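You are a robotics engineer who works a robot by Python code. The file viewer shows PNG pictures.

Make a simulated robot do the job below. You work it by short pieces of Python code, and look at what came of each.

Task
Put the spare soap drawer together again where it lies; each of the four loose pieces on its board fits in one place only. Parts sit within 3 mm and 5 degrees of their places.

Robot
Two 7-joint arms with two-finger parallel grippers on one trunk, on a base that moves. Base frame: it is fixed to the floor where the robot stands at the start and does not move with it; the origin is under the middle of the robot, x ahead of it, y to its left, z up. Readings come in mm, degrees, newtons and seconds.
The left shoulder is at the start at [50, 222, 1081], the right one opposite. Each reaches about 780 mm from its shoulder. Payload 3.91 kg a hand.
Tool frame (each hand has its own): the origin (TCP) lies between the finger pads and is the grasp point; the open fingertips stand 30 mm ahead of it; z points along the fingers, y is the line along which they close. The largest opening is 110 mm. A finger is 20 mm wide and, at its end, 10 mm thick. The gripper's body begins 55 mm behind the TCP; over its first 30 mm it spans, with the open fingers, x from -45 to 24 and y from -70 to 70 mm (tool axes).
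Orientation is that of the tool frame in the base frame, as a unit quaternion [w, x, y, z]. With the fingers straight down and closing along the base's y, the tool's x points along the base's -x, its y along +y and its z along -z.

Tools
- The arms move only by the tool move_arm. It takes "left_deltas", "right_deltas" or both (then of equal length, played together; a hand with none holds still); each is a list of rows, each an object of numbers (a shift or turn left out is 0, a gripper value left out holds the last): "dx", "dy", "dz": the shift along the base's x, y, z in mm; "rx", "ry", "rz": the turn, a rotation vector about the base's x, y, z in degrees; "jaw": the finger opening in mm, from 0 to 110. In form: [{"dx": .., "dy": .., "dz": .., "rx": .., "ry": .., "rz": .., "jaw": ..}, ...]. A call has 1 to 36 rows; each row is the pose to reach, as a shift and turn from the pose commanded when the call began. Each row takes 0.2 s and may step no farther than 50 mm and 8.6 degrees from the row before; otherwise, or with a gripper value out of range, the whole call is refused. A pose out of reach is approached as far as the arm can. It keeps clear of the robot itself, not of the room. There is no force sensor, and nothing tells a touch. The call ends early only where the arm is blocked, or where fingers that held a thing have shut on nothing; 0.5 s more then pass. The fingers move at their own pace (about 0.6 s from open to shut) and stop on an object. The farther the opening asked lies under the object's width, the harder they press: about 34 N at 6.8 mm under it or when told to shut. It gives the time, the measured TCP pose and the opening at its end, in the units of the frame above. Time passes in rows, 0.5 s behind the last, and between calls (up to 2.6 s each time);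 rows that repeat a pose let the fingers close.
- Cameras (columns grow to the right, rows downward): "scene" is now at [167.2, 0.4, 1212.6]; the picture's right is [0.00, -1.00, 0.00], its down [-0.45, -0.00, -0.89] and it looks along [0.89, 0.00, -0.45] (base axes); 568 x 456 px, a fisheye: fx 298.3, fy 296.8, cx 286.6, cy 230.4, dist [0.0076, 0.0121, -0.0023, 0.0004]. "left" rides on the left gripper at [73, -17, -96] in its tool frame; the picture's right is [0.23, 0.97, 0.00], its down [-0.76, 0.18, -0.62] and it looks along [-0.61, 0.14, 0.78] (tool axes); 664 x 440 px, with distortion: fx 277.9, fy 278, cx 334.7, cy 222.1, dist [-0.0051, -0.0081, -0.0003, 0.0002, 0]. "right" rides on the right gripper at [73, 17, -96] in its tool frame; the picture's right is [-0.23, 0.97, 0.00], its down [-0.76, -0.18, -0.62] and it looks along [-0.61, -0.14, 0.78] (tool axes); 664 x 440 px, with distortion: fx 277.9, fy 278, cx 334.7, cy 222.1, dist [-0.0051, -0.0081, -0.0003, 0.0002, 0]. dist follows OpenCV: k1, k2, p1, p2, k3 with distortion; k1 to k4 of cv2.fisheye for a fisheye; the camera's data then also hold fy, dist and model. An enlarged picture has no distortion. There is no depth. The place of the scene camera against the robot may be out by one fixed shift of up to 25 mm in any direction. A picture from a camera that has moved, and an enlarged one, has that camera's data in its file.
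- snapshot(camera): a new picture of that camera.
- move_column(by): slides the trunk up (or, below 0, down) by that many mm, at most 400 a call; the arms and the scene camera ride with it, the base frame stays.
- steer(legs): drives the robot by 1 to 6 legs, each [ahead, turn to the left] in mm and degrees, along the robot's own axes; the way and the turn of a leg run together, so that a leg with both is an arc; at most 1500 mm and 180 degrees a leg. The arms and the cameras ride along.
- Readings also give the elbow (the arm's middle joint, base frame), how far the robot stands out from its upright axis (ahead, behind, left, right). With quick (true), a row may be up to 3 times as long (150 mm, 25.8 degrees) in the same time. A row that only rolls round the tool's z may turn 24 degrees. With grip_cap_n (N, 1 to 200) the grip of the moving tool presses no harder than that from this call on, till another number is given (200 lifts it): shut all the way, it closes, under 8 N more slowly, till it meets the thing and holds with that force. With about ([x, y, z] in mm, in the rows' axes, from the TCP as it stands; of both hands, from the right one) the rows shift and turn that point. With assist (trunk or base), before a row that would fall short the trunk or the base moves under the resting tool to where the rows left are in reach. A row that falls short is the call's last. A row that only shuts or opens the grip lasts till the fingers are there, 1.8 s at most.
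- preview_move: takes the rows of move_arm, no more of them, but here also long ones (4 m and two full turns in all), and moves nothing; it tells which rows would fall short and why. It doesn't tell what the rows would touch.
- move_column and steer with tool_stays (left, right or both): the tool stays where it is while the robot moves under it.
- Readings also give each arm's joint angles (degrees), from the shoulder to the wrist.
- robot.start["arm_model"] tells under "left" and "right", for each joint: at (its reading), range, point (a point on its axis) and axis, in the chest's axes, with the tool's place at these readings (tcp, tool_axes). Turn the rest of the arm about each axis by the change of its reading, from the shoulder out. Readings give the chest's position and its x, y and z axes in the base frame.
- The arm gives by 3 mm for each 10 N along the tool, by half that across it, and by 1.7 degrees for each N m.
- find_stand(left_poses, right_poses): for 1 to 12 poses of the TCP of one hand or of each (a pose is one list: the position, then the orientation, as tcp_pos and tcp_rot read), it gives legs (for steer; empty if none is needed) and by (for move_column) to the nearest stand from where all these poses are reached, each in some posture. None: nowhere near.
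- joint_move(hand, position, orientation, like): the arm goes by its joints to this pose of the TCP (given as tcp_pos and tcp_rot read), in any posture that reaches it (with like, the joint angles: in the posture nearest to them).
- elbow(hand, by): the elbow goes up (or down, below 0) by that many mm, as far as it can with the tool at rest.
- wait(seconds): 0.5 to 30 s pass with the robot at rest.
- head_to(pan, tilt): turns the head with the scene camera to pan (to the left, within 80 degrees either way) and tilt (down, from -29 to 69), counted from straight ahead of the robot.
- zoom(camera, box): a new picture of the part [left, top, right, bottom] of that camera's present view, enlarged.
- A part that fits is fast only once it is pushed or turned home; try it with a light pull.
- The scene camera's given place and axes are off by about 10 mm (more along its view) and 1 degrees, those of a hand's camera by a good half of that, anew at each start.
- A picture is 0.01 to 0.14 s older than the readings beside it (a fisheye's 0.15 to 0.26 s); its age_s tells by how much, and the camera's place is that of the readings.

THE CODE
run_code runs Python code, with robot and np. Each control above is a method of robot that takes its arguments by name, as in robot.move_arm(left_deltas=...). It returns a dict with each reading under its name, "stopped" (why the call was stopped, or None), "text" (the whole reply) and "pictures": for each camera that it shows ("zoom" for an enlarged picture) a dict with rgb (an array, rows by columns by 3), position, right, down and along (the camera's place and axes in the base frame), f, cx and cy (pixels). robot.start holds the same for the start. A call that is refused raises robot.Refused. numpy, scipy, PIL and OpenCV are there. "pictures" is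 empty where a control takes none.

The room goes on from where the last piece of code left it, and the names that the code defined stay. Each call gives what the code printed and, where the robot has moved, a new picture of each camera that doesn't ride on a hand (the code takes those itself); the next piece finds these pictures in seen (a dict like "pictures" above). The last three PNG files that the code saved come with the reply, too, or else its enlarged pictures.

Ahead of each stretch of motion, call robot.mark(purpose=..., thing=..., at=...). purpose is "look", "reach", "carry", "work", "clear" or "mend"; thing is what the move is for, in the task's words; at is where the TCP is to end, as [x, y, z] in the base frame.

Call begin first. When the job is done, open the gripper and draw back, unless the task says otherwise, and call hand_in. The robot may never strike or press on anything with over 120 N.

Request:
begin()

```text
The code runs in /workdir/runs/start0.
t: 0.0
left_tcp_pos: [444.4, 357.7, 1086.8]
left_tcp_rot: [0.0, -0.001, 1.0, 0.0]
left_width: 110.0
left_joint angles: [-31.0, 130.9, 38.8, 84.6, 124.0, -93.3, 19.8]
left_elbow: [169.3, 438.4, 1250.4]
right_tcp_pos: [403.2, 16.1, 1098.8]
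right_tcp_rot: [-0.001, 0.0, 1.0, 0.002]
right_width: 109.9
right_joint angles: [105.5, 6.4, -69.1, 80.0, -77.5, 114.3, -100.7]
right_elbow: [333.8, -239.4, 1164.9]
trunk travel left (down, up): [-323.0, 160.0]
robot x, y, heading: [0.5, -4.2, -0.1]
stands out: [489.0, 293.0, 510.0, 303.0]
chest position: [-0.9, 0.4, 1081.1]
chest axes: [[1.0, 0.0, 0.0], [0.0, 1.0, 0.0], [0.0, 0.0, 1.0]]
head pan, tilt: [0.2, 27.0]
at 0 s; pictures: scene
```

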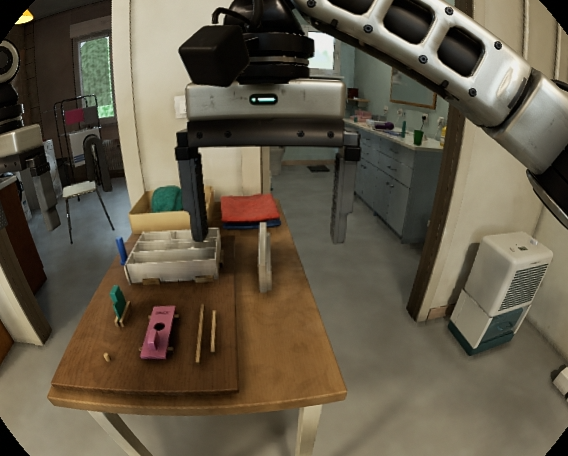

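```python
from PIL import Image
import json
def save(p,name):
    Image.fromarray(p['rgb']).save(name)
print(robot.start.keys())
print(robot.start['arm_model'])
r=robot.zoom(camera='scene',box=[80,190,300,400]); z1=r['pictures']['zoom']; save(z1,'z1.png'); print(r['text']); print({k:v for k,v in z1.items() if k!='rgb'}, z1['rgb'].shape)
r=robot.snapshot(camera='left'); l0=r['pictures']['left']; save(l0,'l0.png'); print(r['text'])
r=robot.snapshot(camera='right'); r0=r['pictures']['right']; save(r0,'r0.png')
print({k:v for k,v in l0.items() if k!='rgb'})
```

```text
dict_keys(['stopped', 'text', 't', 'left_tcp_pos', 'left_tcp_rot', 'left_width', 'left_joint angles', 'left_elbow', 'right_tcp_pos', 'right_tcp_rot', 'right_width', 'right_joint angles', 'right_elbow', 'trunk travel left (down, up)', 'robot x, y, heading', 'stands out', 'chest position', 'chest axes', 'head pan, tilt', 'pictures', 'arm_model'])
{'left': {'at': [-31.02, 130.94, 38.85, 84.55, 124.0, -93.3, 19.82], 'range': [[-66.0, 170.0], [-23.0, 147.0], [-147.0, 147.0], [2.0, 144.0], [-164.0, 164.0], [-115.0, 115.0], [-172.0, 172.0]], 'point': [[50.0, 157.8, 0.0], [50.0, 222.2, 0.0], [80.2, 289.7, 50.1], [168.7, 438.8, 167.2], [260.3, 423.5, 183.7], [444.3, 357.5, 195.1], [444.3, 357.5, 140.1]], 'axis': [[0.0, -1.0, 0.0], [0.8569, 0.0, -0.5154], [-0.3377, -0.7554, -0.5615], [0.2343, 0.5103, -0.8274], [-0.9396, 0.3374, -0.0579], [-0.338, -0.9412, -0.0003], [-0.0004, -0.0002, 1.0]], 'slides': [False, False, False, False, False, False, False], 'tcp': [444.4, 357.5, 5.1], 'tool_axes': [[-1.0, -0.0011, -0.0004], [-0.0011, 1.0, 0.0002], [0.0004, 0.0002, -1.0]]}, 'right': {'at': [105.47, 6.35, -69.08, 80.05, -77.52, 114.27, -100.75], 'range': [[-66.0, 170.0], [-23.0, 147.0], [-147.0, 147.0], [2.0, 144.0], [-164.0, 164.0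], [-115.0, 115.0], [-172.0, 172.0]], 'point': [[50.0, -157.8, 0.0], [50.0, -222.2, 0.0], [135.5, -232.1, 23.7], [335.1, -236.6, 86.3], [369.6, -159.5, 128.2], [402.9, 15.8, 208.9], [402.9, 15.9, 153.9]], 'axis': [[0.0, -1.0, 0.0], [0.2668, 0.0, -0.9638], [0.9578, -0.1107, 0.2651], [-0.2873, -0.3549, 0.8897], [0.1698, 0.8952, 0.4119], [-0.9825, 0.1864, 0.0], [0.0002, 0.001, -1.0]], 'slides': [False, False, False, False, False, False, False], 'tcp': [402.9, 16.0, 18.9], 'tool_axes': [[-1.0, -0.0001, -0.0002], [-0.0001, 1.0, 0.001], [0.0002, 0.001, -1.0]]}}
1.91 times; it has an f, cx and cy of its own
{'position': array([1.6720e+02, 4.0000e-01, 1.2126e+03]), 'right': array([ 0.0034, -1.    ,  0.    ]), 'down': array([-0.4538, -0.0016, -0.8911]), 'along': array([ 0.8911,  0.0031, -0.4538]), 'f': 570.1, 'cx': 539.0, 'cy': 107.8, 'age_s': 0.2} (568, 568, 3)
taken
{'position': array([ 372.6,  340.5, 1181.7]), 'right': array([-2.294e-01,  9.733e-01, -5.000e-04]), 'down': array([0.7603, 0.1795, 0.6242]), 'along': array([ 0.6077,  0.1428, -0.7812]), 'f': 277.9, 'cx': 334.7, 'cy': 222.1, 'fy': 278.0, 'dist': array([-0.0051, -0.0081, -0.0003,  0.0002,  0.    ]), 'model': 'radial', 'age_s': 0.118}
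at 0 s; pictures: z1.png, l0.png, r0.png
```

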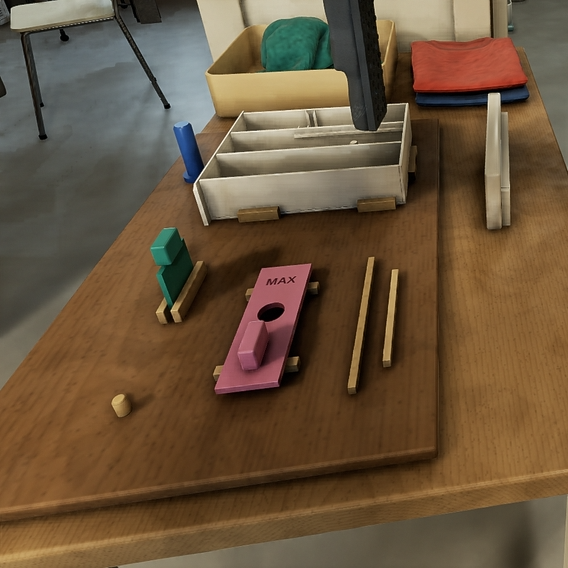

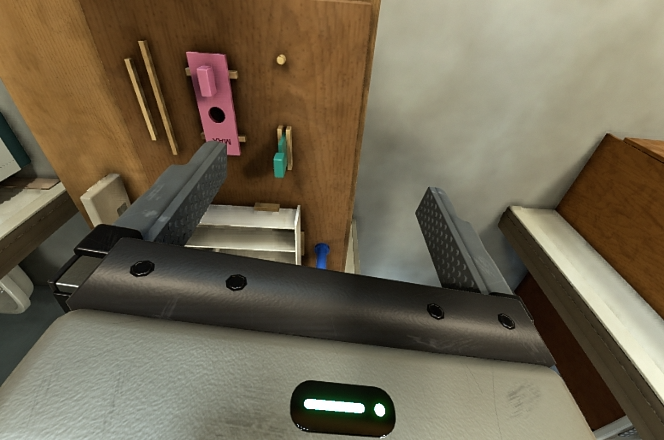

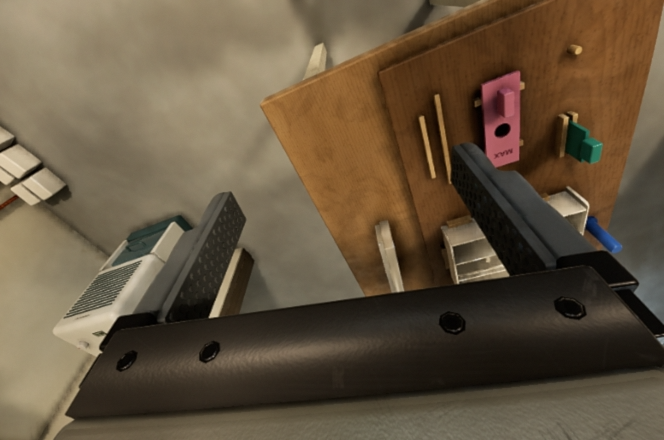

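```python
def zoom(cam,box,name):
    r=robot.zoom(camera=cam,box=box); z=r['pictures']['zoom']; save(z,name); return z
za=zoom('scene',[108,205,228,300],'za.png')
zb=zoom('scene',[225,215,305,300],'zb.png')
zc=zoom('scene',[95,275,225,375],'zc.png')
print(za['rgb'].shape)
```

```text
(568, 568, 3)
at 0 s; pictures: za.png, zb.png, zc.png
```

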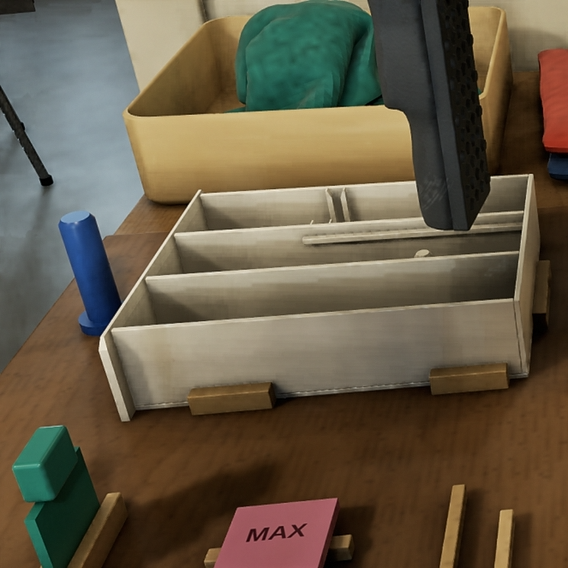

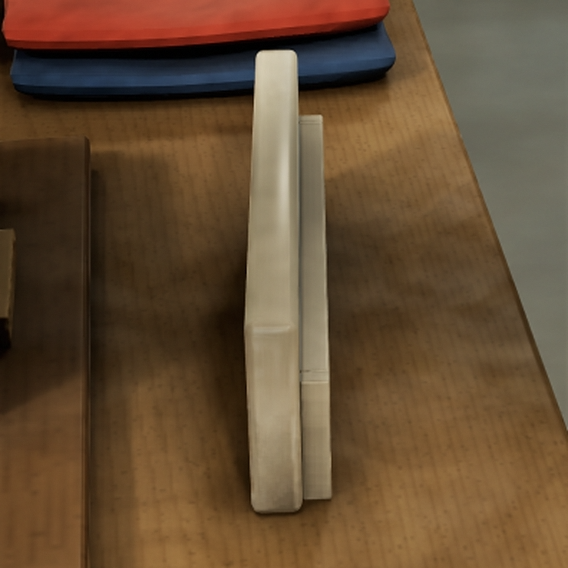

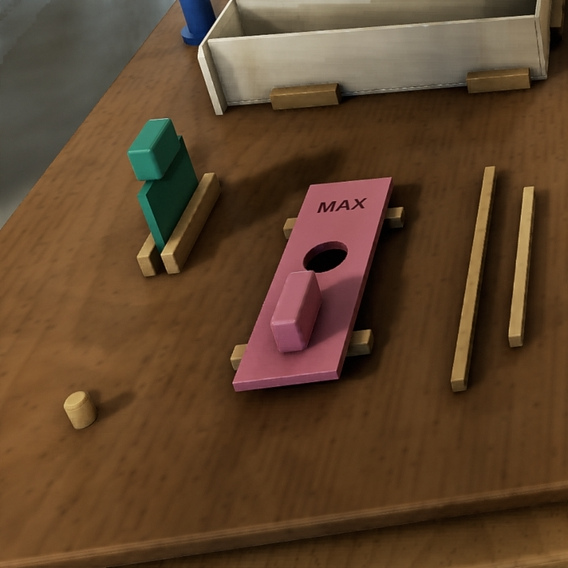

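```python
import cv2
from scipy.spatial.transform import Rotation as Rot
from scipy.optimize import least_squares
np.set_printoptions(precision=2,suppress=True,linewidth=150)
def Rm(p): 
    M=np.array([p['right'],p['down'],p['along']]).T
    U,S,Vt=np.linalg.svd(M); return U@Vt
def Km(p): return np.array([[p['f'],0,p['cx']],[0,p.get('fy',p['f']),p['cy']],[0,0,1.]])
def norm(p,u,v):
    pts=np.array([[[u,v]]],float)
    if 'dist' in p and p.get('dist') is not None:
        if p['model']=='radial': x=cv2.undistortPoints(pts,Km(p),np.array(p['dist']))
        else: x=cv2.fisheye.undistortPoints(pts,Km(p),np.array(p['dist']))
        return x.ravel()
    return np.array([(u-p['cx'])/p['f'],(v-p['cy'])/p.get('fy',p['f'])])
def ray(p,u,v):
    x=norm(p,u,v); d=Rm(p)@np.array([x[0],x[1],1]); return np.array(p['position'],float),d/np.linalg.norm(d)
def onz(p,u,v,z):
    o,d=ray(p,u,v); return o+d*(z-o[2])/d[2]
def tri(obs):
    A=np.zeros((3,3));b=np.zeros(3);rs=[]
    for p,u,v in obs:
        o,d=ray(p,u,v);M=np.eye(3)-np.outer(d,d);A+=M;b+=M@o;rs.append((M,o))
    X=np.linalg.solve(A,b); return X,np.array([np.linalg.norm(M@(X-o)) for M,o in rs])
def proj(p,X):
    X=np.atleast_2d(np.array(X,float)); c=(X-p['position'])@Rm(p)
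    if 'dist' in p and p.get('dist') is not None:
        if p['model']=='radial': return cv2.projectPoints(c,np.zeros(3),np.zeros(3),Km(p),np.array(p['dist']))[0].reshape(-1,2)
        return cv2.fisheye.projectPoints(c[None],np.zeros(3),np.zeros(3),Km(p),np.array(p['dist']))[0].reshape(-1,2)
    return np.c_[c[:,0]/c[:,2]*p['f']+p['cx'],c[:,1]/c[:,2]*p.get('fy',p['f'])+p['cy']]
s0=robot.start['pictures']['scene']
print({k:v for k,v in s0.items() if k!='rgb'})
la=zoom('left',[110,25,310,190],'la.png')
lb=zoom('left',[180,185,350,285],'lb.png')
ra=zoom('right',[410,30,620,200],'ra.png')
print(la['rgb'].shape)
```

```text
{'position': array([ 167.2,    0.4, 1212.6]), 'right': array([ 0., -1.,  0.]), 'down': array([-0.45, -0.  , -0.89]), 'along': array([ 0.89,  0.  , -0.45]), 'f': 298.3, 'cx': 286.6, 'cy': 230.4, 'fy': 296.8, 'dist': array([ 0.01,  0.01, -0.  ,  0.  ]), 'model': 'fisheye', 'age_s': 0.2}
(441, 664, 3)
at 0 s; pictures: la.png, lb.png, ra.png
```

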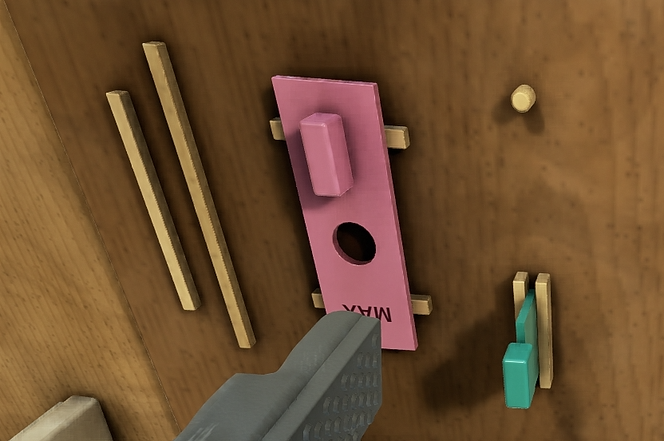

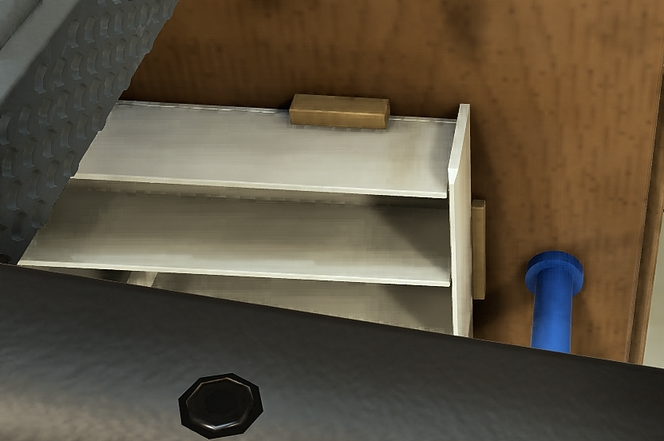

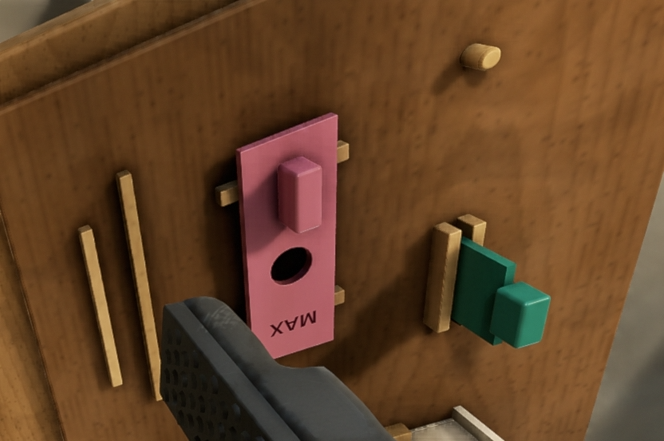

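```python
pts={'pNL':[(zc,233,385),(la,377,83),(ra,338,113)],
'pNR':[(zc,338,372),(la,272,77),(ra,240,150)],
'pFL':[(zc,310,184),(la,415,349),(ra,333,340)],
'peg':[(zc,75,402),(la,522,99),(ra,489,56)],
'st':[(zc,458,380),(la,153,44),(ra,125,175)],
'hole':[(zc,325,256),(la,354,244),(ra,292,266)],
'corner':[(za,112,329),(lb,447,196)],
'corner2':[(za,145,278),(lb,450,285)],
}
for k,o in pts.items():
    print(k,*tri(o), tri(o[1:]) if len(o)>2 else '')
rb=zoom('right',[420,175,640,295],'rb.png')
rc=zoom('right',[350,205,480,300],'rc.png')
zd=zoom('scene',[160,220,225,265],'zd.png')
```

```text
pNL [442.58 235.26 836.34] [4.75 1.2  5.56] (array([443.55, 234.04, 827.81]), array([1.22, 1.22]))
pNR [450.15 192.72 834.77] [4.38 1.59 5.51] (array([450.87, 191.17, 826.9 ]), array([1.94, 1.94]))
pFL [560.31 252.17 840.67] [7.32 4.1  6.57] (array([564.12, 251.9 , 828.23]), array([0.66, 0.66]))
peg [432.61 295.11 840.08] [6.09 1.85 6.66] (array([434.46, 294.26, 830.23]), array([1.78, 1.78]))
st [452.24 141.35 825.32] [4.61 2.01 5.18] (array([452.5 , 139.52, 817.17]), array([1.49, 1.49]))
hole [512.33 223.95 838.85] [5.83 2.35 5.96] (array([514.5 , 222.9 , 828.71]), array([0.49, 0.49]))
corner [631.67 340.19 889.65] [6.31 6.31] 
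corner2 [677.11 347.37 889.58] [7.34 7.34]
at 0 s; pictures: rb.png, rc.png, zd.png
```

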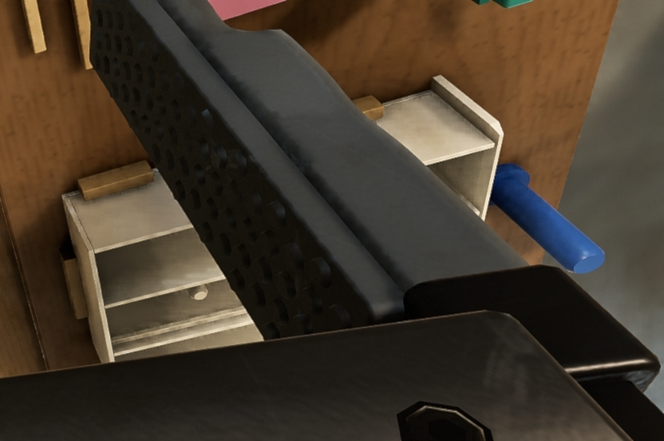

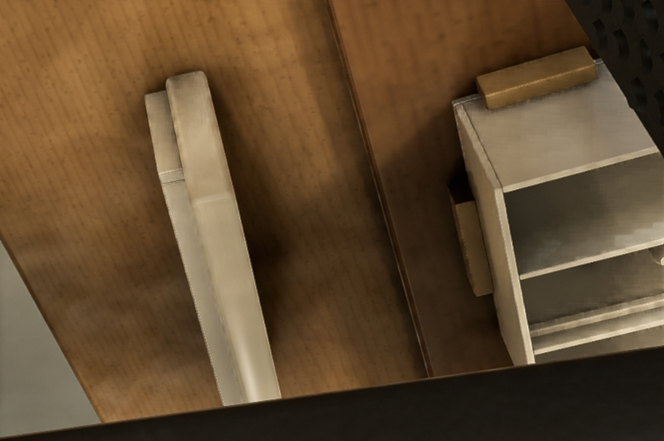

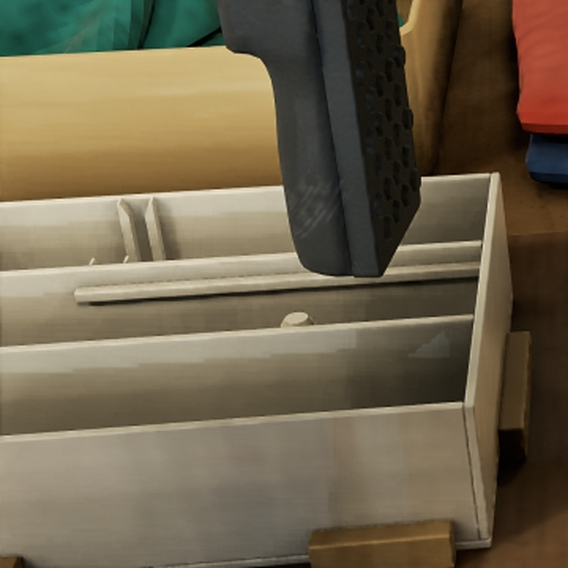

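```python
print('table corner',tri([(s0,347,393),(r0,261,102)]))
print('board corner',tri([(s0,238,388),(r0,379,72)]))
print(onz(r0,261,102,797),onz(r0,379,72,810),onz(r0,480,2,797))
print('left edge',onz(l0,380,2,797),onz(l0,347,260,797))
print('blue base',onz(lb,554,272,812), tri([(za,76,217),(rb,588,262)]))
print('front', onz(rc,186,73,797), tri([(zb,272,327),(rc,212,200)]))
print('stem',tri([(zd,297,317),(rb,199,293)]))
print('rear corners',tri([(zd,468,405),(rc,503,190)]))
Q=[0,0,1,0]
def qz(deg):
    r=Rot.from_euler('z',deg,degrees=True)*Rot.from_quat([0,1,0,0]); q=r.as_quat(); return [q[3],q[0],q[1],q[2]]
poses=[[725,385,900]+qz(9),[730,200,900]+qz(9),[730,200,970]+qz(9),[480,215,860]+qz(9),[720,240,900]+qz(-81),[545,305,890]+qz(9),[775,270,900]+qz(9),[775,270,970]+qz(9),[720,55,880]+qz(0),[705,360,980]+qz(9)]
print(robot.find_stand(left_poses=poses))
```

```text
table corner (array([410.73, -87.01, 811.36]), array([2.92, 2.92]))
board corner (array([403.99,  69.59, 839.79]), array([0.57, 0.57]))
[412.95 -88.4  797.  ] [410.24  72.   810.  ] [367.07 194.44 797.  ]
left edge [361.89 388.45 797.  ] [760.11 456.76 797.  ]
blue base [725.92 399.18 812.  ] (array([670.5 , 354.82, 932.54]), array([8.44, 8.44]))
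front [657.15  49.98 797.  ] (array([607.62,  45.7 , 918.79]), array([1.11, 1.11]))
stem (array([655.52, 182.2 , 925.35]), array([3.71, 3.71]))
rear corners (array([620.87, 131.84, 920.44]), array([1.35, 1.35]))
{'stopped': None, 'text': 'legs: [[0.0, 26.6], [167.7, 0.0], [0.0, -56.6]]\nby: 100.0', 'legs': [[0.0, 26.6], [167.7, 0.0], [0.0, -56.6]], 'by': 100.0, 'pictures': {}}
at 0 s; pictures: scene
```

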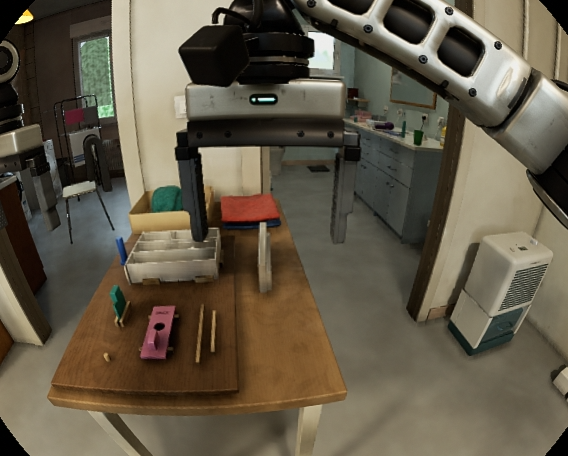

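```python
def Rq(q): return Rot.from_quat([q[1],q[2],q[3],q[0]]).as_matrix()
st=robot.start
def toolpts(stt,hand,P):
    return np.array(P,float)@Rq(stt[hand+'_tcp_rot']).T+np.array(stt[hand+'_tcp_pos'])
def draw(p,X,name,lines=None,col=(255,0,0),scale=1):
    im=p['rgb'].copy()
    if scale!=1: im=cv2.resize(im,None,fx=scale,fy=scale,interpolation=cv2.INTER_CUBIC)
    uv=(proj(p,X)+0.5)*scale-0.5
    if lines is None:
        for u,v in uv: cv2.circle(im,(int(round(u*16)),int(round(v*16))),32,col,1,cv2.LINE_AA,4)
    else:
        for a,b in lines: cv2.line(im,tuple(int(round(t*16)) for t in uv[a]),tuple(int(round(t*16)) for t in uv[b]),col,1,cv2.LINE_AA,4)
    Image.fromarray(im).save(name)
fa=zoom('left',[110,130,280,255],'fa.png')
fb=zoom('left',[385,175,555,300],'fb.png')
F=[[x,y,z] for y in(-55,55) for x,z in((10,-30),(10,30),(-10,30),(-10,-30))]
L=[(0,1),(1,2),(2,3),(4,5),(5,6),(6,7)]
draw(fa,toolpts(st,'left',F),'fa.png',L);draw(fb,toolpts(st,'left',F),'fb.png',L)
print(robot.snapshot(camera='left').keys())
```

```text
dict_keys(['stopped', 'text', 'taken', 'pictures'])
at 0 s; pictures: fa.png, fb.png
```

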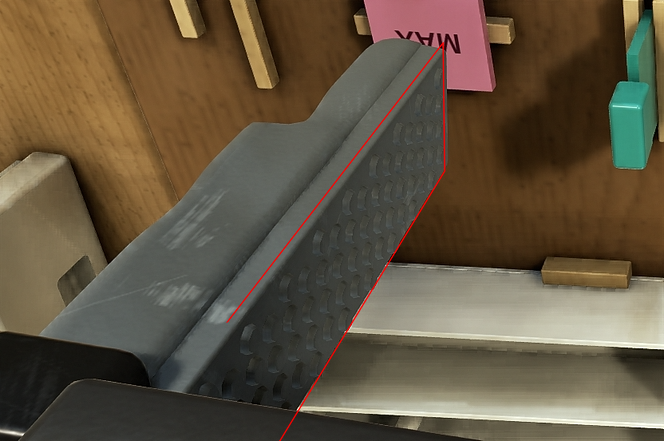

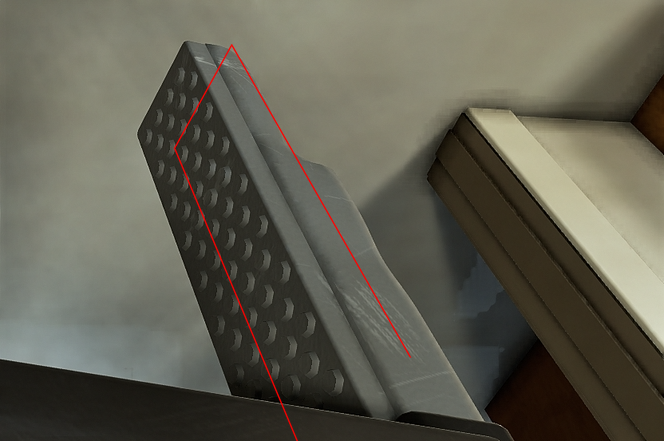

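```python
AM=robot.start['arm_model']
def fk(hand,q):
    m=AM[hand]; R=np.eye(3); t=np.zeros(3); P=[]
    for i in range(7):
        a=np.array(m['axis'][i]);a=a/np.linalg.norm(a);p=np.array(m['point'][i])
        P.append(R@p+t)
        Ri=Rot.from_rotvec(a*np.radians(q[i]-m['at'][i])).as_matrix()
        t=R@(p-Ri@p)+t; R=R@Ri
    return R@np.array(m['tcp'])+t, R@np.array(m['tool_axes']).T, np.array(P)
def Rz(d): return Rot.from_euler('z',d,degrees=True).as_matrix()
R0=Rq([0,0,1,0])
def ik(hand,pos,R,base,q0=None,margin=4):
    bx,by,bh,bz=base
    pc=Rz(-bh)@(np.array(pos)-[bx,by,bz]); Rc=Rz(-bh)@R
    rg=np.array(AM[hand]['range']);lo=rg[:,0]+margin;hi=rg[:,1]-margin
    q0=np.clip(np.array(AM[hand]['at'] if q0 is None else q0,float),lo+.01,hi-.01)
    def f(q):
        p,Rr,_=fk(hand,q); return np.r_[p-pc,Rot.from_matrix(Rr@Rc.T).as_rotvec()*300,(q-q0)*0.02]
    s=least_squares(f,q0,bounds=(lo,hi)); return s.x,np.linalg.norm(s.fun[:3]),np.degrees(np.linalg.norm(s.fun[3:6])/300)
P=np.array(AM['left']['point']);print(np.linalg.norm(P[3]-P[1]),np.linalg.norm(P[5]-P[3]))
for q4 in (2,10,20,30,144):
    q=list(AM['left']['at']);q[3]=q4;_,_,PP=fk('left',q);print(q4,np.linalg.norm(PP[5]-PP[1]))
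seq=[([725,398,900],9),([725,398,980],9),([730,205,980],9),([730,205,900],9),([480,215,960],9),([480,215,860],9),([600,230,950],-36),([722,245,900],-81),([545,305,890],9),([775,270,970],9),([775,270,900],9),([730,55,880],0),([730,55,990],0),([705,360,990],9),([705,360,890],9)]
for base in [(170,0,0,1081),(200,0,0,1081),(220,0,0,1081),(200,0,0,1140)]:
    print(base);q=None
    for p,a in seq:
        q,e,er=ik('left',p,Rz(a)@R0,base,q);print('  ',p,a,q.round(0),round(e,1),round(er,1))
```

```text
298.2634573661346 288.6926739631611
2 586.1987260803943
10 586.8502230341509
20 583.6460458386154
30 576.0011802584278
144 219.21582594916708
(170, 0, 0, 1081)
   [725, 398, 900] 9 [-62. 143.  30.  60. 133. -69.  11.] 5.2 0.6
   [725, 398, 980] 9 [-59. 143.  38.  53. 129. -82.  11.] 0.0 0.0
   [730, 205, 980] 9 [-62. 143.  62.  80. 113. -80.  45.] 36.8 4.4
   [730, 205, 900] 9 [-62. 143.  50.  85. 115. -66.  46.] 47.8 5.4
   [480, 215, 960] 9 [-39. 124.  49. 133. 113. -76.  73.] 0.0 0.0
   [480, 215, 860] 9 [-54. 127.  41. 135.  93. -63.  81.] 0.0 0.0
   [600, 230, 950] -36 [-55. 132.  56. 106. 110. -78.  13.] 0.0 0.0
   [722, 245, 900] -81 [-62. 143.  47.  81. 117. -67. -50.] 28.5 3.2
   [545, 305, 890] 9 [-30. 143.   6. 118. 125. -44.  40.] 0.0 0.0
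   [775, 270, 970] 9 [-62. 143.  55.  69. 116. -78.  32.] 45.9 5.5
   [775, 270, 900] 9 [-62. 143.  45.  74. 120. -66.  33.] 56.0 6.3
   [730, 55, 880] 0 [-62. 143.  56. 100. 109. -58.  54.] 125.7 13.1
   [730, 55, 990] 0 [-62. 143.  70.  94. 111. -73.  53.] 108.3 12.7
   [705, 360, 990] 9 [-62. 135.  59.  66. 112. -89.  25.] 0.0 0.0
   [705, 360, 890] 9 [-62. 140.  36.  69. 125. -68.  22.] 0.0 0.0
(200, 0, 0, 1081)
   [725, 398, 900] 9 [-61. 135.  37.  69. 122. -71.  18.] 0.0 0.0
   [725, 398, 980] 9 [-53. 137.  38.  65. 124. -81.  16.] 0.0 0.0
   [730, 205, 980] 9 [-62. 143.  63.  82. 113. -82.  48.] 18.9 2.3
   [730, 205, 900] 9 [-62. 143.  51.  88. 114. -67.  49.] 30.1 3.4
   [480, 215, 960] 9 [-38. 120.  51. 140. 112. -78.  78.] 0.0 0.0
   [480, 215, 860] 9 [-59. 121.  48. 140.  89. -69.  84.] 4.2 0.5
   [600, 230, 950] -36 [-57. 127.  62. 113. 107. -82.  18.] 0.0 0.0
   [722, 245, 900] -81 [-62. 143.  48.  84. 116. -69. -47.] 10.0 1.1
   [545, 305, 890] 9 [-42. 111.  35. 125.  98. -74.  56.] 0.0 0.0
   [775, 270, 970] 9 [-62. 143.  56.  70. 116. -80.  34.] 25.7 3.1
   [775, 270, 900] 9 [-62. 143.  45.  76. 119. -67.  34.] 36.0 4.1
   [730, 55, 880] 0 [-62. 143.  57. 103. 108. -59.  57.] 111.6 11.8
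   [730, 55, 990] 0 [-62. 143.  71.  97. 111. -75.  56.] 94.3 11.1
   [705, 360, 990] 9 [-61. 128.  64.  76. 108. -91.  30.] 0.0 0.0
   [705, 360, 890] 9 [-62. 131.  44.  80. 113. -71.  29.] 0.0 0.0
(220, 0, 0, 1081)
   [725, 398, 900] 9 [-57. 132.  35.  75. 120. -70.  20.] 0.0 0.0
   [725, 398, 980] 9 [-49. 133.  37.  73. 122. -80.  19.] 0.0 0.0
   [730, 205, 980] 9 [-62. 143.  64.  84. 113. -84.  50.] 7.4 0.9
   [730, 205, 900] 9 [-62. 143.  51.  91. 113. -68.  51.] 18.8 2.1
   [480, 215, 960] 9 [-58. 115.  74. 140. 110. -89.  82.] 12.4 1.4
   [480, 215, 860] 9 [-62. 120.  50. 140.  90. -71.  84.] 18.4 2.2
   [600, 230, 950] -36 [-57. 124.  63. 118. 106. -83.  21.] 0.0 0.0
   [722, 245, 900] -81 [-62. 142.  48.  87. 115. -69. -45.] 0.0 0.0
   [545, 305, 890] 9 [-47. 105.  43. 129.  94. -80.  58.] 0.0 0.0
   [775, 270, 970] 9 [-62. 143.  56.  72. 116. -81.  35.] 12.5 1.5
   [775, 270, 900] 9 [-62. 143.  45.  78. 119. -68.  36.] 22.9 2.6
   [730, 55, 880] 0 [-62. 143.  57. 105. 108. -60.  59.] 102.8 10.9
   [730, 55, 990] 0 [-62. 143.  72.  99. 111. -76.  58.] 85.6 10.1
   [705, 360, 990] 9 [-60. 125.  64.  82. 106. -92.  33.] 0.0 0.0
   [705, 360, 890] 9 [-62. 126.  48.  86. 108. -73.  32.] 0.0 0.0
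(200, 0, 0, 1140)
   [725, 398, 900] 9 [-62. 143.  20.  69. 137. -56.  12.] 2.8 0.3
   [725, 398, 980] 9 [-53. 143.  21.  68. 137. -67.  11.] 0.0 0.0
   [730, 205, 980] 9 [-62. 143.  54.  87. 114. -71.  48.] 25.7 3.0
   [730, 205, 900] 9 [-62. 143.  42.  93. 113. -56.  49.] 48.0 4.9
   [480, 215, 960] 9 [-48. 122.  47. 140. 100. -71.  81.] 5.5 0.7
   [480, 215, 860] 9 [-62. 129.  34. 138.  77. -55.  92.] 0.0 0.0
   [600, 230, 950] -36 [-58. 130.  51. 115. 103. -70.  19.] 0.0 0.0
   [722, 245, 900] -81 [-62. 143.  39.  89. 116. -57. -46.] 28.3 2.9
   [545, 305, 890] 9 [-37. 143.   3. 124. 112. -33.  51.] 0.0 0.0
   [775, 270, 970] 9 [-62. 143.  47.  75. 119. -69.  34.] 33.6 3.8
   [775, 270, 900] 9 [-62. 143.  37.  81. 120. -56.  35.] 53.5 5.5
   [730, 55, 880] 0 [-62. 143.  50. 106. 106. -51.  57.] 131.1 12.5
   [730, 55, 990] 0 [-62. 143.  63. 101. 110. -67.  56.] 100.5 11.3
   [705, 360, 990] 9 [-62. 129.  53.  79. 110. -80.  30.] 0.0 0.0
   [705, 360, 890] 9 [-62. 140.  27.  78. 126. -55.  24.] 0.0 0.0
at 0 s; pictures: none, as the robot has not moved
```

```python
robot.mark(purpose='look',thing='soap drawer and its board',at=[444,358,1087])
r=robot.head_to(pan=20,tilt=50); print(r['text']); st=r
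s1=robot.snapshot(camera='scene')['pictures']['scene']
print({k:v for k,v in s1.items() if k!='rgb'})
Image.fromarray(cv2.resize(s1['rgb'],None,fx=2,fy=2,interpolation=cv2.INTER_CUBIC)).save('s1.png')
```

```text
t: 1.3
left_tcp_pos: [444.4, 357.7, 1086.8]
left_tcp_rot: [0.0, -0.001, 1.0, 0.0]
left_width: 110.0
left_joint angles: [-31.0, 130.9, 38.8, 84.6, 124.0, -93.3, 19.8]
left_elbow: [169.3, 438.4, 1250.4]
right_tcp_pos: [403.2, 16.2, 1098.8]
right_tcp_rot: [-0.001, 0.0, 1.0, 0.002]
right_width: 109.9
right_joint angles: [105.5, 6.3, -69.1, 80.0, -77.5, 114.3, -100.7]
right_elbow: [333.8, -239.4, 1164.9]
trunk travel left (down, up): [-323.0, 160.0]
robot x, y, heading: [0.5, -4.2, -0.1]
stands out: [489.0, 293.0, 510.0, 303.0]
chest position: [-0.9, 0.4, 1081.2]
chest axes: [[1.0, 0.0, 0.0], [0.0, 1.0, 0.0], [0.0, 0.0, 1.0]]
head pan, tilt: [20.0, 50.0]
{'position': array([ 136.6,   35.1, 1165.8]), 'right': array([ 0.34, -0.94,  0.  ]), 'down': array([-0.72, -0.26, -0.64]), 'along': array([ 0.6 ,  0.22, -0.77]), 'f': 298.3, 'cx': 286.6, 'cy': 230.4, 'fy': 296.8, 'dist': array([ 0.01,  0.01, -0.  ,  0.  ]), 'model': 'fisheye', 'age_s': 0.175}
at 1 s; pictures: scene, s1.png
```

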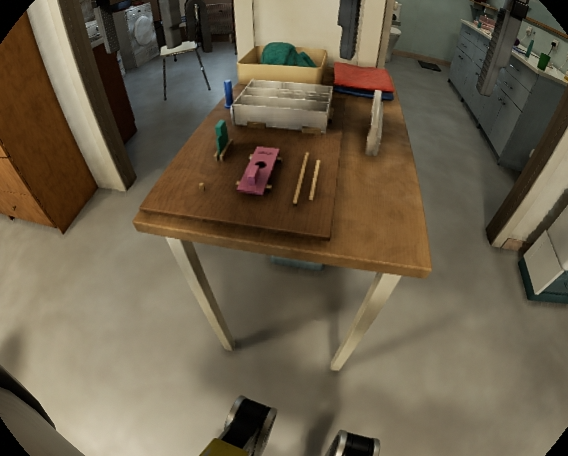

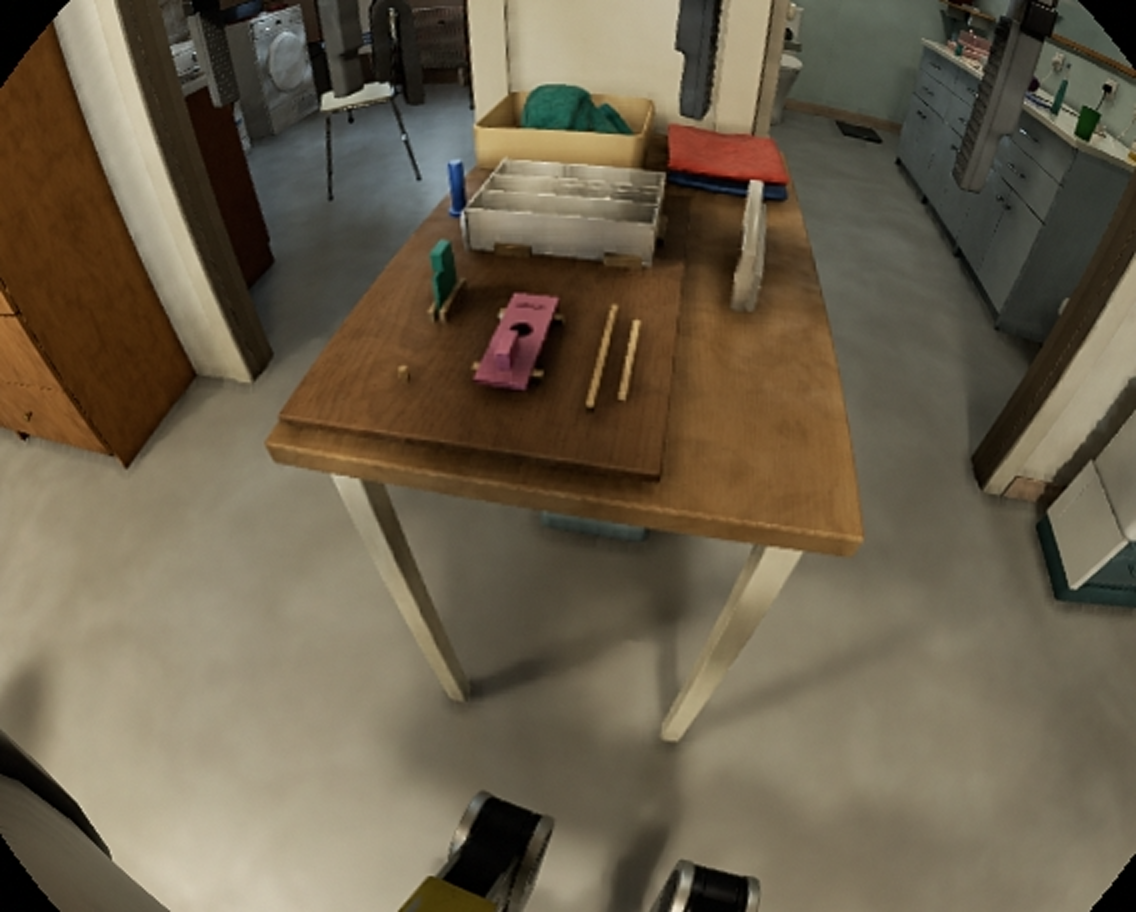

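```python
print(onz(s1,229,350,0),onz(s1,335,370,0))
for z in (0,200,400,600): print(z,onz(s1,258,402,z),onz(s1,360,433,z))
print('table',onz(s1,134,221,800),onz(s1,431,270,800))
print('cab',onz(s1,63,232,0),onz(s1,125,190,0),onz(s1,490,245,0))
e1=zoom('scene',[215,60,345,150],'e1.png')
e2=zoom('scene',[190,110,330,215],'e2.png')
e3=zoom('scene',[335,80,415,160],'e3.png')
```

```text
[386.24 371.59   0.  ] [451.98 -50.24   0.  ]
0 [233.32 183.41   0.  ] [ 236.79 -213.28    0.  ]
200 [216.73 157.97 200.  ] [ 219.6  -170.67  200.  ]
400 [200.13 132.52 400.  ] [ 202.42 -128.06  400.  ]
600 [183.54 107.08 600.  ] [185.23 -85.45 600.  ]
table [352.02 406.47 800.  ] [426.03 -98.64 800.  ]
cab [ 567.9  1674.52    0.  ] [1021.18 1477.04    0.  ] [1352.74 -767.31    0.  ]
at 1 s; pictures: e1.png, e2.png, e3.png
```

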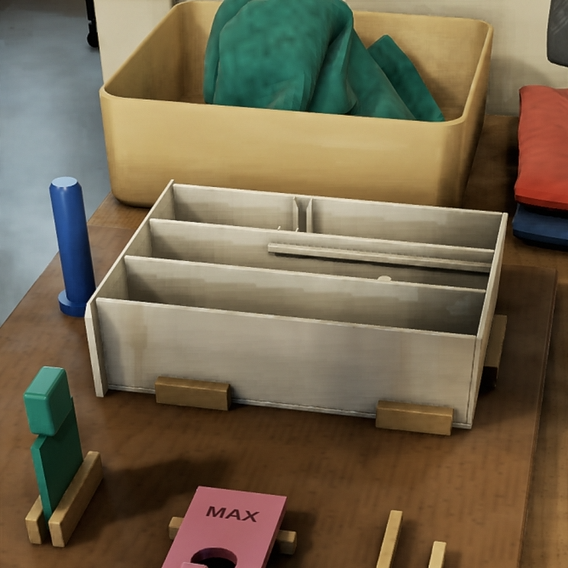

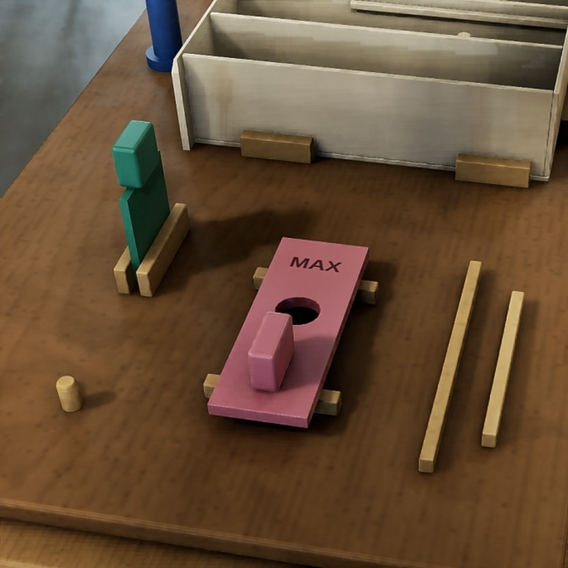

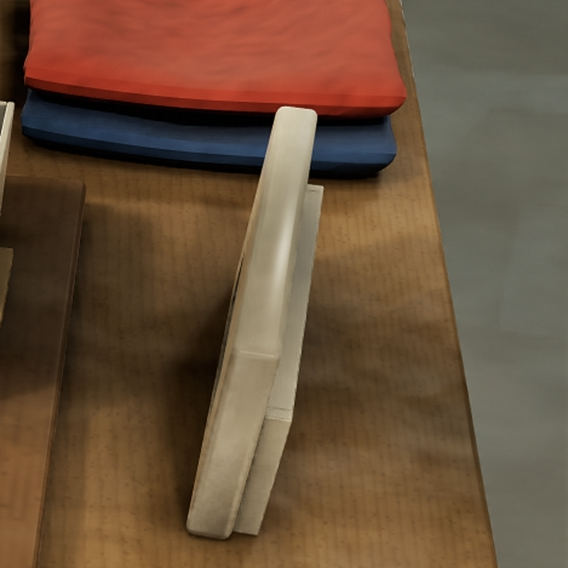

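```python
import time
seq=[([725,398,880],9),([725,398,1000],9),([730,205,1000],9),([730,205,890],9),([480,215,950],9),([480,215,855],9),([722,245,890],-81),([545,305,880],9),([775,270,990],9),([775,270,890],9),([740,60,880],3),([740,60,1000],3),([705,360,1000],9),([705,360,880],9)]
t0=time.time()
for base in [(150,75,-30,1181),(150,75,-30,1130),(170,0,-20,1130),(170,-30,-20,1130),(180,-30,-20,1081),(170,-40,-27,1130),(170,-40,-27,1081),(150,-40,-30,1130),(140,-45,-35,1130),(140,-45,-35,1081)]:
    q=None;out=[]
    for p,a in seq:
        q,e,er=ik('left',p,Rz(a)@R0,base,q,margin=6);out.append(round(e))
    print(base,out)
print(time.time()-t0)
for base in [(190,0,0,1081),(170,0,-15,1081)]:
    q=[100,20,-70,80,100,-90,20];out=[]
    for p,a in seq:
        q,e,er=ik('left',p,Rz(a)@R0,base,q,margin=6);out.append(round(e))
    print(base,out,q)
```

```text
(150, 75, -30, 1181) [0, 0, 0, 0, 47, 19, 0, 0, 0, 0, 53, 5, 0, 0]
(150, 75, -30, 1130) [0, 0, 0, 0, 50, 37, 0, 0, 0, 0, 28, 0, 0, 0]
(170, 0, -20, 1130) [0, 0, 0, 0, 42, 30, 0, 0, 0, 0, 36, 4, 0, 0]
(170, -30, -20, 1130) [0, 0, 0, 0, 38, 26, 0, 0, 0, 0, 21, 0, 0, 0]
(180, -30, -20, 1081) [0, 0, 0, 0, 39, 42, 0, 0, 0, 0, 0, 0, 0, 0]
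(170, -40, -27, 1130) [0, 0, 0, 0, 46, 34, 0, 0, 0, 0, 0, 0, 0, 0]
(170, -40, -27, 1081) [0, 13, 0, 0, 53, 44, 0, 0, 0, 0, 0, 0, 18, 0]
(150, -40, -30, 1130) [0, 0, 0, 0, 38, 25, 0, 0, 0, 0, 0, 0, 0, 0]
(140, -45, -35, 1130) [0, 0, 0, 0, 41, 21, 0, 0, 0, 0, 0, 0, 3, 0]
(140, -45, -35, 1081) [0, 24, 0, 0, 58, 30, 0, 5, 0, 0, 0, 0, 31, 0]
3.9944074153900146
(190, 0, 0, 1081) [0, 0, 0, 0, 0, 3, 0, 0, 0, 0, 0, 0, 0, 0] [ 87.95  53.98 -88.92  76.36  88.96 -89.14  31.39]
(170, 0, -15, 1081) [0, 0, 0, 0, 25, 28, 0, 0, 0, 0, 0, 0, 0, 0] [ 104.89   76.42 -110.45   85.39   93.94  -84.33   32.16]
at 1 s; pictures: none, as the robot has not moved
```

```python
for p in (s0,s1,z1,za,zb,zc,zd,e1,e2,e3): p['cam']='scene'
for p in (l0,la,lb,fa,fb): p['cam']='left'
for p in (r0,ra,rb,rc): p['cam']='right'
ga=zoom('right',[425,130,595,255],'ga.png');gb=zoom('right',[110,180,280,305],'gb.png');ga['cam']=gb['cam']='right'
draw(ga,toolpts(robot.start,'right',F),'ga.png',L);draw(gb,toolpts(robot.start,'right',F),'gb.png',L)
lc=zoom('left',[60,160,160,235],'lc.png');lc['cam']='left'
```

```text
at 1 s; pictures: ga.png, gb.png, lc.png
```

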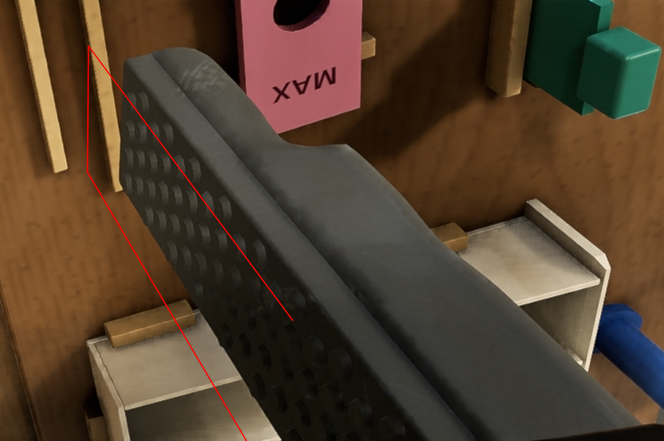

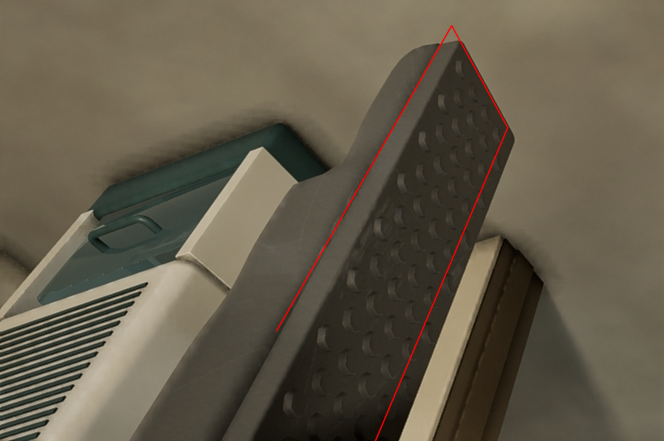

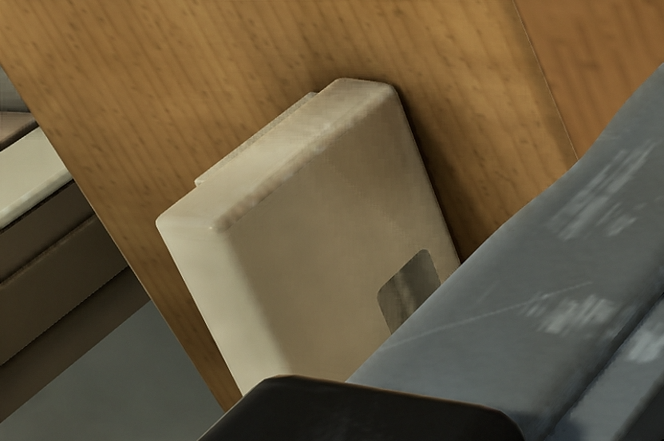

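```python
CAL={'scene':np.zeros(9),'left':np.zeros(9),'right':np.zeros(9)}
def cor(p,cal=None,dp=None):
    c=(CAL if cal is None else cal)[p['cam']]
    if '_R' not in p: p['_R']=Rm(p)
    R=p['_R']; q={k:v for k,v in p.items() if k!='_R'}
    pos=np.array(p['position'])+R@c[:3]+(c[6:9] if p['cam']=='scene' else 0)
    R2=R@Rot.from_rotvec(np.radians(c[3:6])).as_matrix()
    if dp is None: dp=DP.get(gkey(p))
    if dp is not None:
        pos=pos+dp[:3]; R2=Rot.from_rotvec(np.radians(dp[3:])).as_matrix()@R2
    q['position']=pos;q['right'],q['down'],q['along']=R2.T; return q
DP={}
def gkey(p): return (p['cam'],)+tuple(np.round(p['position'],1))
OBS={'pNL':[(zc,233,385),(la,377,83),(ra,338,113),(e2,208,405)],
'pNR':[(zc,338,372),(la,272,77),(ra,240,150),(e2,308,418)],
'pFL':[(zc,310,184),(la,415,349),(ra,333,340),(e2,282,238)],
'peg':[(zc,75,402),(la,522,99),(ra,489,56),(e2,66,384)],
'st':[(zc,458,380),(la,153,44),(ra,125,175),(e2,427,460)],
'hole':[(zc,325,256),(la,354,244),(ra,292,266),(e2,297,311)],
'w0F':[(za,112,329),(lb,447,195),(e1,98,299),(rb,494,146)],
'w1F':[(za,145,278),(lb,450,283),(e1,125,257)],
'w0R':[(zd,468,405),(rc,503,190),(e1,477,336),(rb,95,252)],
'w1R':[(zd,474,317),(rc,520,277),(e1,485,291),(rb,105,305)],
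'stem':[(zd,297,317),(rb,199,293),(e1,384,278)],
'btop':[(za,76,217),(rb,588,262),(e1,64,182)],
'tcorner':[(s0,347,393),(r0,261,102),(s1,431,270)],
'bcorner':[(s0,238,388),(r0,379,72),(s1,330,236)],
}
FIX=[(fa,446,48,toolpts(robot.start,'left',[10,-55,30])),(fa,447,170,toolpts(robot.start,'left',[-10,-55,30])),
(fb,186,39,toolpts(robot.start,'left',[10,55,30])),(fb,136,135,toolpts(robot.start,'left',[-10,55,30])),
(ga,122,58,toolpts(robot.start,'right',[10,55,30])),(ga,119,185,toolpts(robot.start,'right',[-10,55,30])),
(gb,461,38,toolpts(robot.start,'right',[10,-55,30])),(gb,515,138,toolpts(robot.start,'right',[-10,-55,30]))]
SAMEZ=[['pNL','pNR','pFL','hole'],['w0F','w1F','w0R','w1R']]
PT={}
from scipy.sparse import lil_matrix
def BA(verbose=True,sp=0.4,sr=0.1):
    global DP
    names=list(OBS);cams=['scene','left','right']
    rows=[]
    for i,n in enumerate(names):
        for p,u,v in OBS[n]: rows.append((p,u,v,i,None))
    for p,u,v,X in FIX: rows.append((p,u,v,-1,X))
    keys=sorted({gkey(r[0]) for r in rows if r[3]>=0})
    Rs=np.array([Rm(r[0]) for r in rows]);Ps=np.array([r[0]['position'] for r in rows])
    xn=np.array([norm(r[0],r[1],r[2]) for r in rows]); fs=np.array([r[0]['f'] for r in rows])
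    ci=np.array([cams.index(r[0]['cam']) for r in rows]);pi=np.array([r[3] for r in rows])
    ki=np.array([keys.index(gkey(r[0])) if r[3]>=0 else len(keys) for r in rows])
    Xf=np.array([r[4] if r[3]<0 else [0,0,0] for r in rows],float)
    sig=np.where(pi<0,3.0,1.2)
    X0=np.array([PT[n] if n in PT else tri([(cor(p),u,v) for p,u,v in OBS[n]])[0] for n in names])
    sg=np.array([[8,8,12,.8,.8,.8,10,10,10],[4,4,6,.5,.5,.5,1,1,1],[4,4,6,.5,.5,.5,1,1,1]])
    nk=len(keys)
    def un(x): return x[:27].reshape(3,9),x[27:27+6*nk].reshape(nk,6),x[27+6*nk:].reshape(-1,3)
    def rp(x):
        C,D,X=un(x);D=np.vstack([D,np.zeros(6)])
        Xr=np.where((pi>=0)[:,None],X[pi],Xf)
        pos=Ps+np.einsum('nij,nj->ni',Rs,C[ci,:3])+C[ci,6:]*(ci==0)[:,None]+D[ki,:3]
        R=Rot.from_rotvec(np.radians(D[:,3:])).as_matrix()[ki]@Rs@Rot.from_rotvec(np.radians(C[:,3:6])).as_matrix()[ci]
        c=np.einsum('ni,nij->nj',Xr-pos,R)
        return (c[:,:2]/c[:,2:]-xn)*fs[:,None]
    def f(x):
        C,D,X=un(x)
        r=[(rp(x)/sig[:,None]).ravel(),(C/sg).ravel(),(D/np.array([sp]*3+[sr]*3)).ravel()]
        for g in SAMEZ:
            z=X[[names.index(n) for n in g if n in names],2]; r.append((z-z.mean())/0.2)
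        return np.concatenate(r)
    x0=np.r_[np.array([CAL[c] for c in cams]).ravel(),np.zeros(6*nk),X0.ravel()]
    s=least_squares(f,x0,loss='soft_l1',f_scale=2.0,x_scale='jac')
    C,D,X=un(s.x)
    cov=np.linalg.inv(s.jac.T@s.jac);sd=np.sqrt(np.diag(cov));Cs,_,Xs=un(sd)
    for i,c in enumerate(cams): CAL[c]=C[i];print(c,C[i],'+-',Cs[i][:6])
    DP={k:D[i] for i,k in enumerate(keys)}
    e=np.linalg.norm(rp(s.x),axis=1)
    for i,n in enumerate(names):
        PT[n]=X[i]
        if verbose and not n.startswith('_'): print(n,X[i],'+-',Xs[i],e[pi==i].round(1))
    print('fix',e[pi<0].round(1),'rms',np.sqrt((e**2).mean()))
BA()
```

```text
scene [  0.84   3.63   9.28  -0.18   0.05  -0.45  -0.3    1.82 -14.88] +- [5.27 4.12 3.84 0.25 0.2  0.17]
left [ 2.49  2.02 -9.82  0.    0.27  0.17  0.   -0.    0.  ] +- [1.2  0.95 0.63 0.34 0.38 0.18]
right [-3.75 -3.04  3.94 -0.27  0.33 -0.18 -0.   -0.    0.  ] +- [0.69 0.74 0.55 0.28 0.23 0.17]
pNL [442.63 232.36 822.1 ] +- [1.71 1.29 3.16] [0.9 1.8 0.5 0.9]
pNR [449.81 189.13 822.16] +- [1.76 1.15 3.16] [0.7 1.3 1.1 0.7]
pFL [565.77 252.2  822.13] +- [2.56 1.44 3.18] [0.9 0.5 1.3 1.4]
peg [433.72 295.22 821.76] +- [1.7  1.44 3.08] [0.3 0.3 0.6 0.3]
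st [451.05 136.96 815.07] +- [1.89 1.11 3.44] [1.  0.7 0.6 0.6]
hole [515.07 222.22 822.17] +- [2.16 1.28 3.17] [0.8 1.7 0.6 1.1]
w0F [653.37 346.37 857.37] +- [3.52 2.01 3.41] [0.5 0.3 1.3 0.8]
w1F [701.88 354.54 857.35] +- [4.16 2.17 3.42] [0.5 0.2 0.8]
w0R [684.76 150.45 857.36] +- [3.92 1.13 3.42] [1.9 0.9 1.1 1.5]
w1R [733.21 158.96 857.38] +- [4.44 1.23 3.42] [0.4 0.7 0.5 1.3]
stem [741.66 216.74 851.4 ] +- [5.65 2.01 4.06] [0.8 1.4 1.1]
btop [728.86 401.51 879.43] +- [5.07 3.52 3.71] [0.5 0.5 1. ]
tcorner [414.73 -90.57 793.6 ] +- [2.64 2.34 5.27] [0.4 0.1 0.4]
bcorner [409.93  68.99 813.05] +- [2.43 1.45 4.98] [0.5 0.3 0.5]
fix [0.7 1.5 0.4 1.3 1.1 1.6 1.8 2.5] rms 1.0061157062959318
at 1 s; pictures: none, as the robot has not moved
```

```python
def ease(n):
    t=np.arange(1,n+1)/n
    return t-np.sin(2*np.pi*t)/(2*np.pi)*0.7
rows=[{'dx':-30*s,'dy':-280*s} for s in ease(11)]
pv=robot.preview_move(right_deltas=rows);print(pv['text'])
```

```text
every row is in reach
at 1 s; pictures: scene
```

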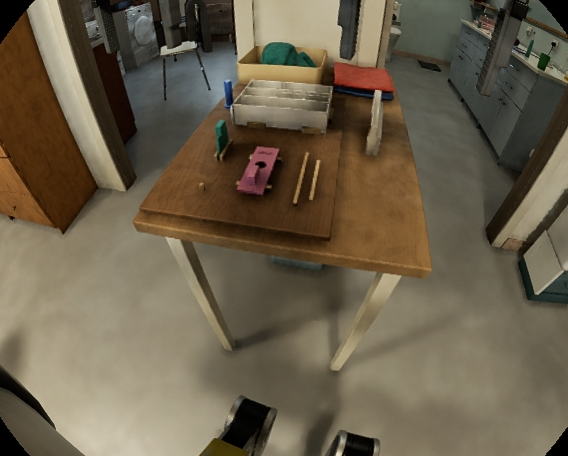

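```python
robot.mark(purpose='clear',thing='idle right hand out of the way of the soap drawer',at=[373,-264,1099])
r=robot.move_arm(right_deltas=rows);print(r['stopped'],r['right_tcp_pos'],list(r['pictures']))
robot.mark(purpose='reach',thing='soap drawer and its loose pieces',at=[626,358,1087])
r=robot.steer(legs=[[182,0]]);print(r['text']);st=r
def snap(cam,name=None,scale=1):
    p=robot.snapshot(camera=cam)['pictures'][cam];p['cam']=cam
    if name: Image.fromarray(cv2.resize(p['rgb'],None,fx=scale,fy=scale,interpolation=cv2.INTER_CUBIC)).save(name)
    return p
def zoom(cam,box,name=None):
    z=robot.zoom(camera=cam,box=[int(round(b)) for b in box])['pictures']['zoom'];z['cam']=cam
    if name: save(z,name)
    return z
l2=snap('left','l2.png',1.5);s2=snap('scene')
```

```text
None [373.3, -262.6, 1098.2] []
t: 9.7
left_tcp_pos: [592.2, 358.2, 1086.8]
left_tcp_rot: [0.0, -0.001, 1.0, 0.0]
left_width: 110.0
left_joint angles: [-31.0, 131.0, 38.9, 84.5, 124.0, -93.3, 19.8]
left_elbow: [317.2, 440.2, 1247.3]
right_tcp_pos: [523.1, -261.6, 1098.6]
right_tcp_rot: [-0.001, -0.001, 1.0, 0.002]
right_width: 109.9
right_joint angles: [124.4, 57.6, -92.2, 105.6, -64.0, 110.3, -127.7]
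right_elbow: [345.3, -462.8, 1179.6]
trunk travel left (down, up): [-323.0, 160.0]
robot x, y, heading: [148.0, -1.0, 0.0]
stands out: [489.0, 293.0, 510.0, 526.0]
chest position: [148.5, -0.8, 1080.7]
chest axes: [[1.0, 0.0015, 0.0], [-0.0015, 1.0, 0.0], [0.0, 0.0, 1.0]]
head pan, tilt: [20.0, 50.0]
stopped in leg 1: the robot was blocked (the scanner: something stands in the base's way); the commanded pose is now the measured one
at 10 s; pictures: scene, l2.png
```

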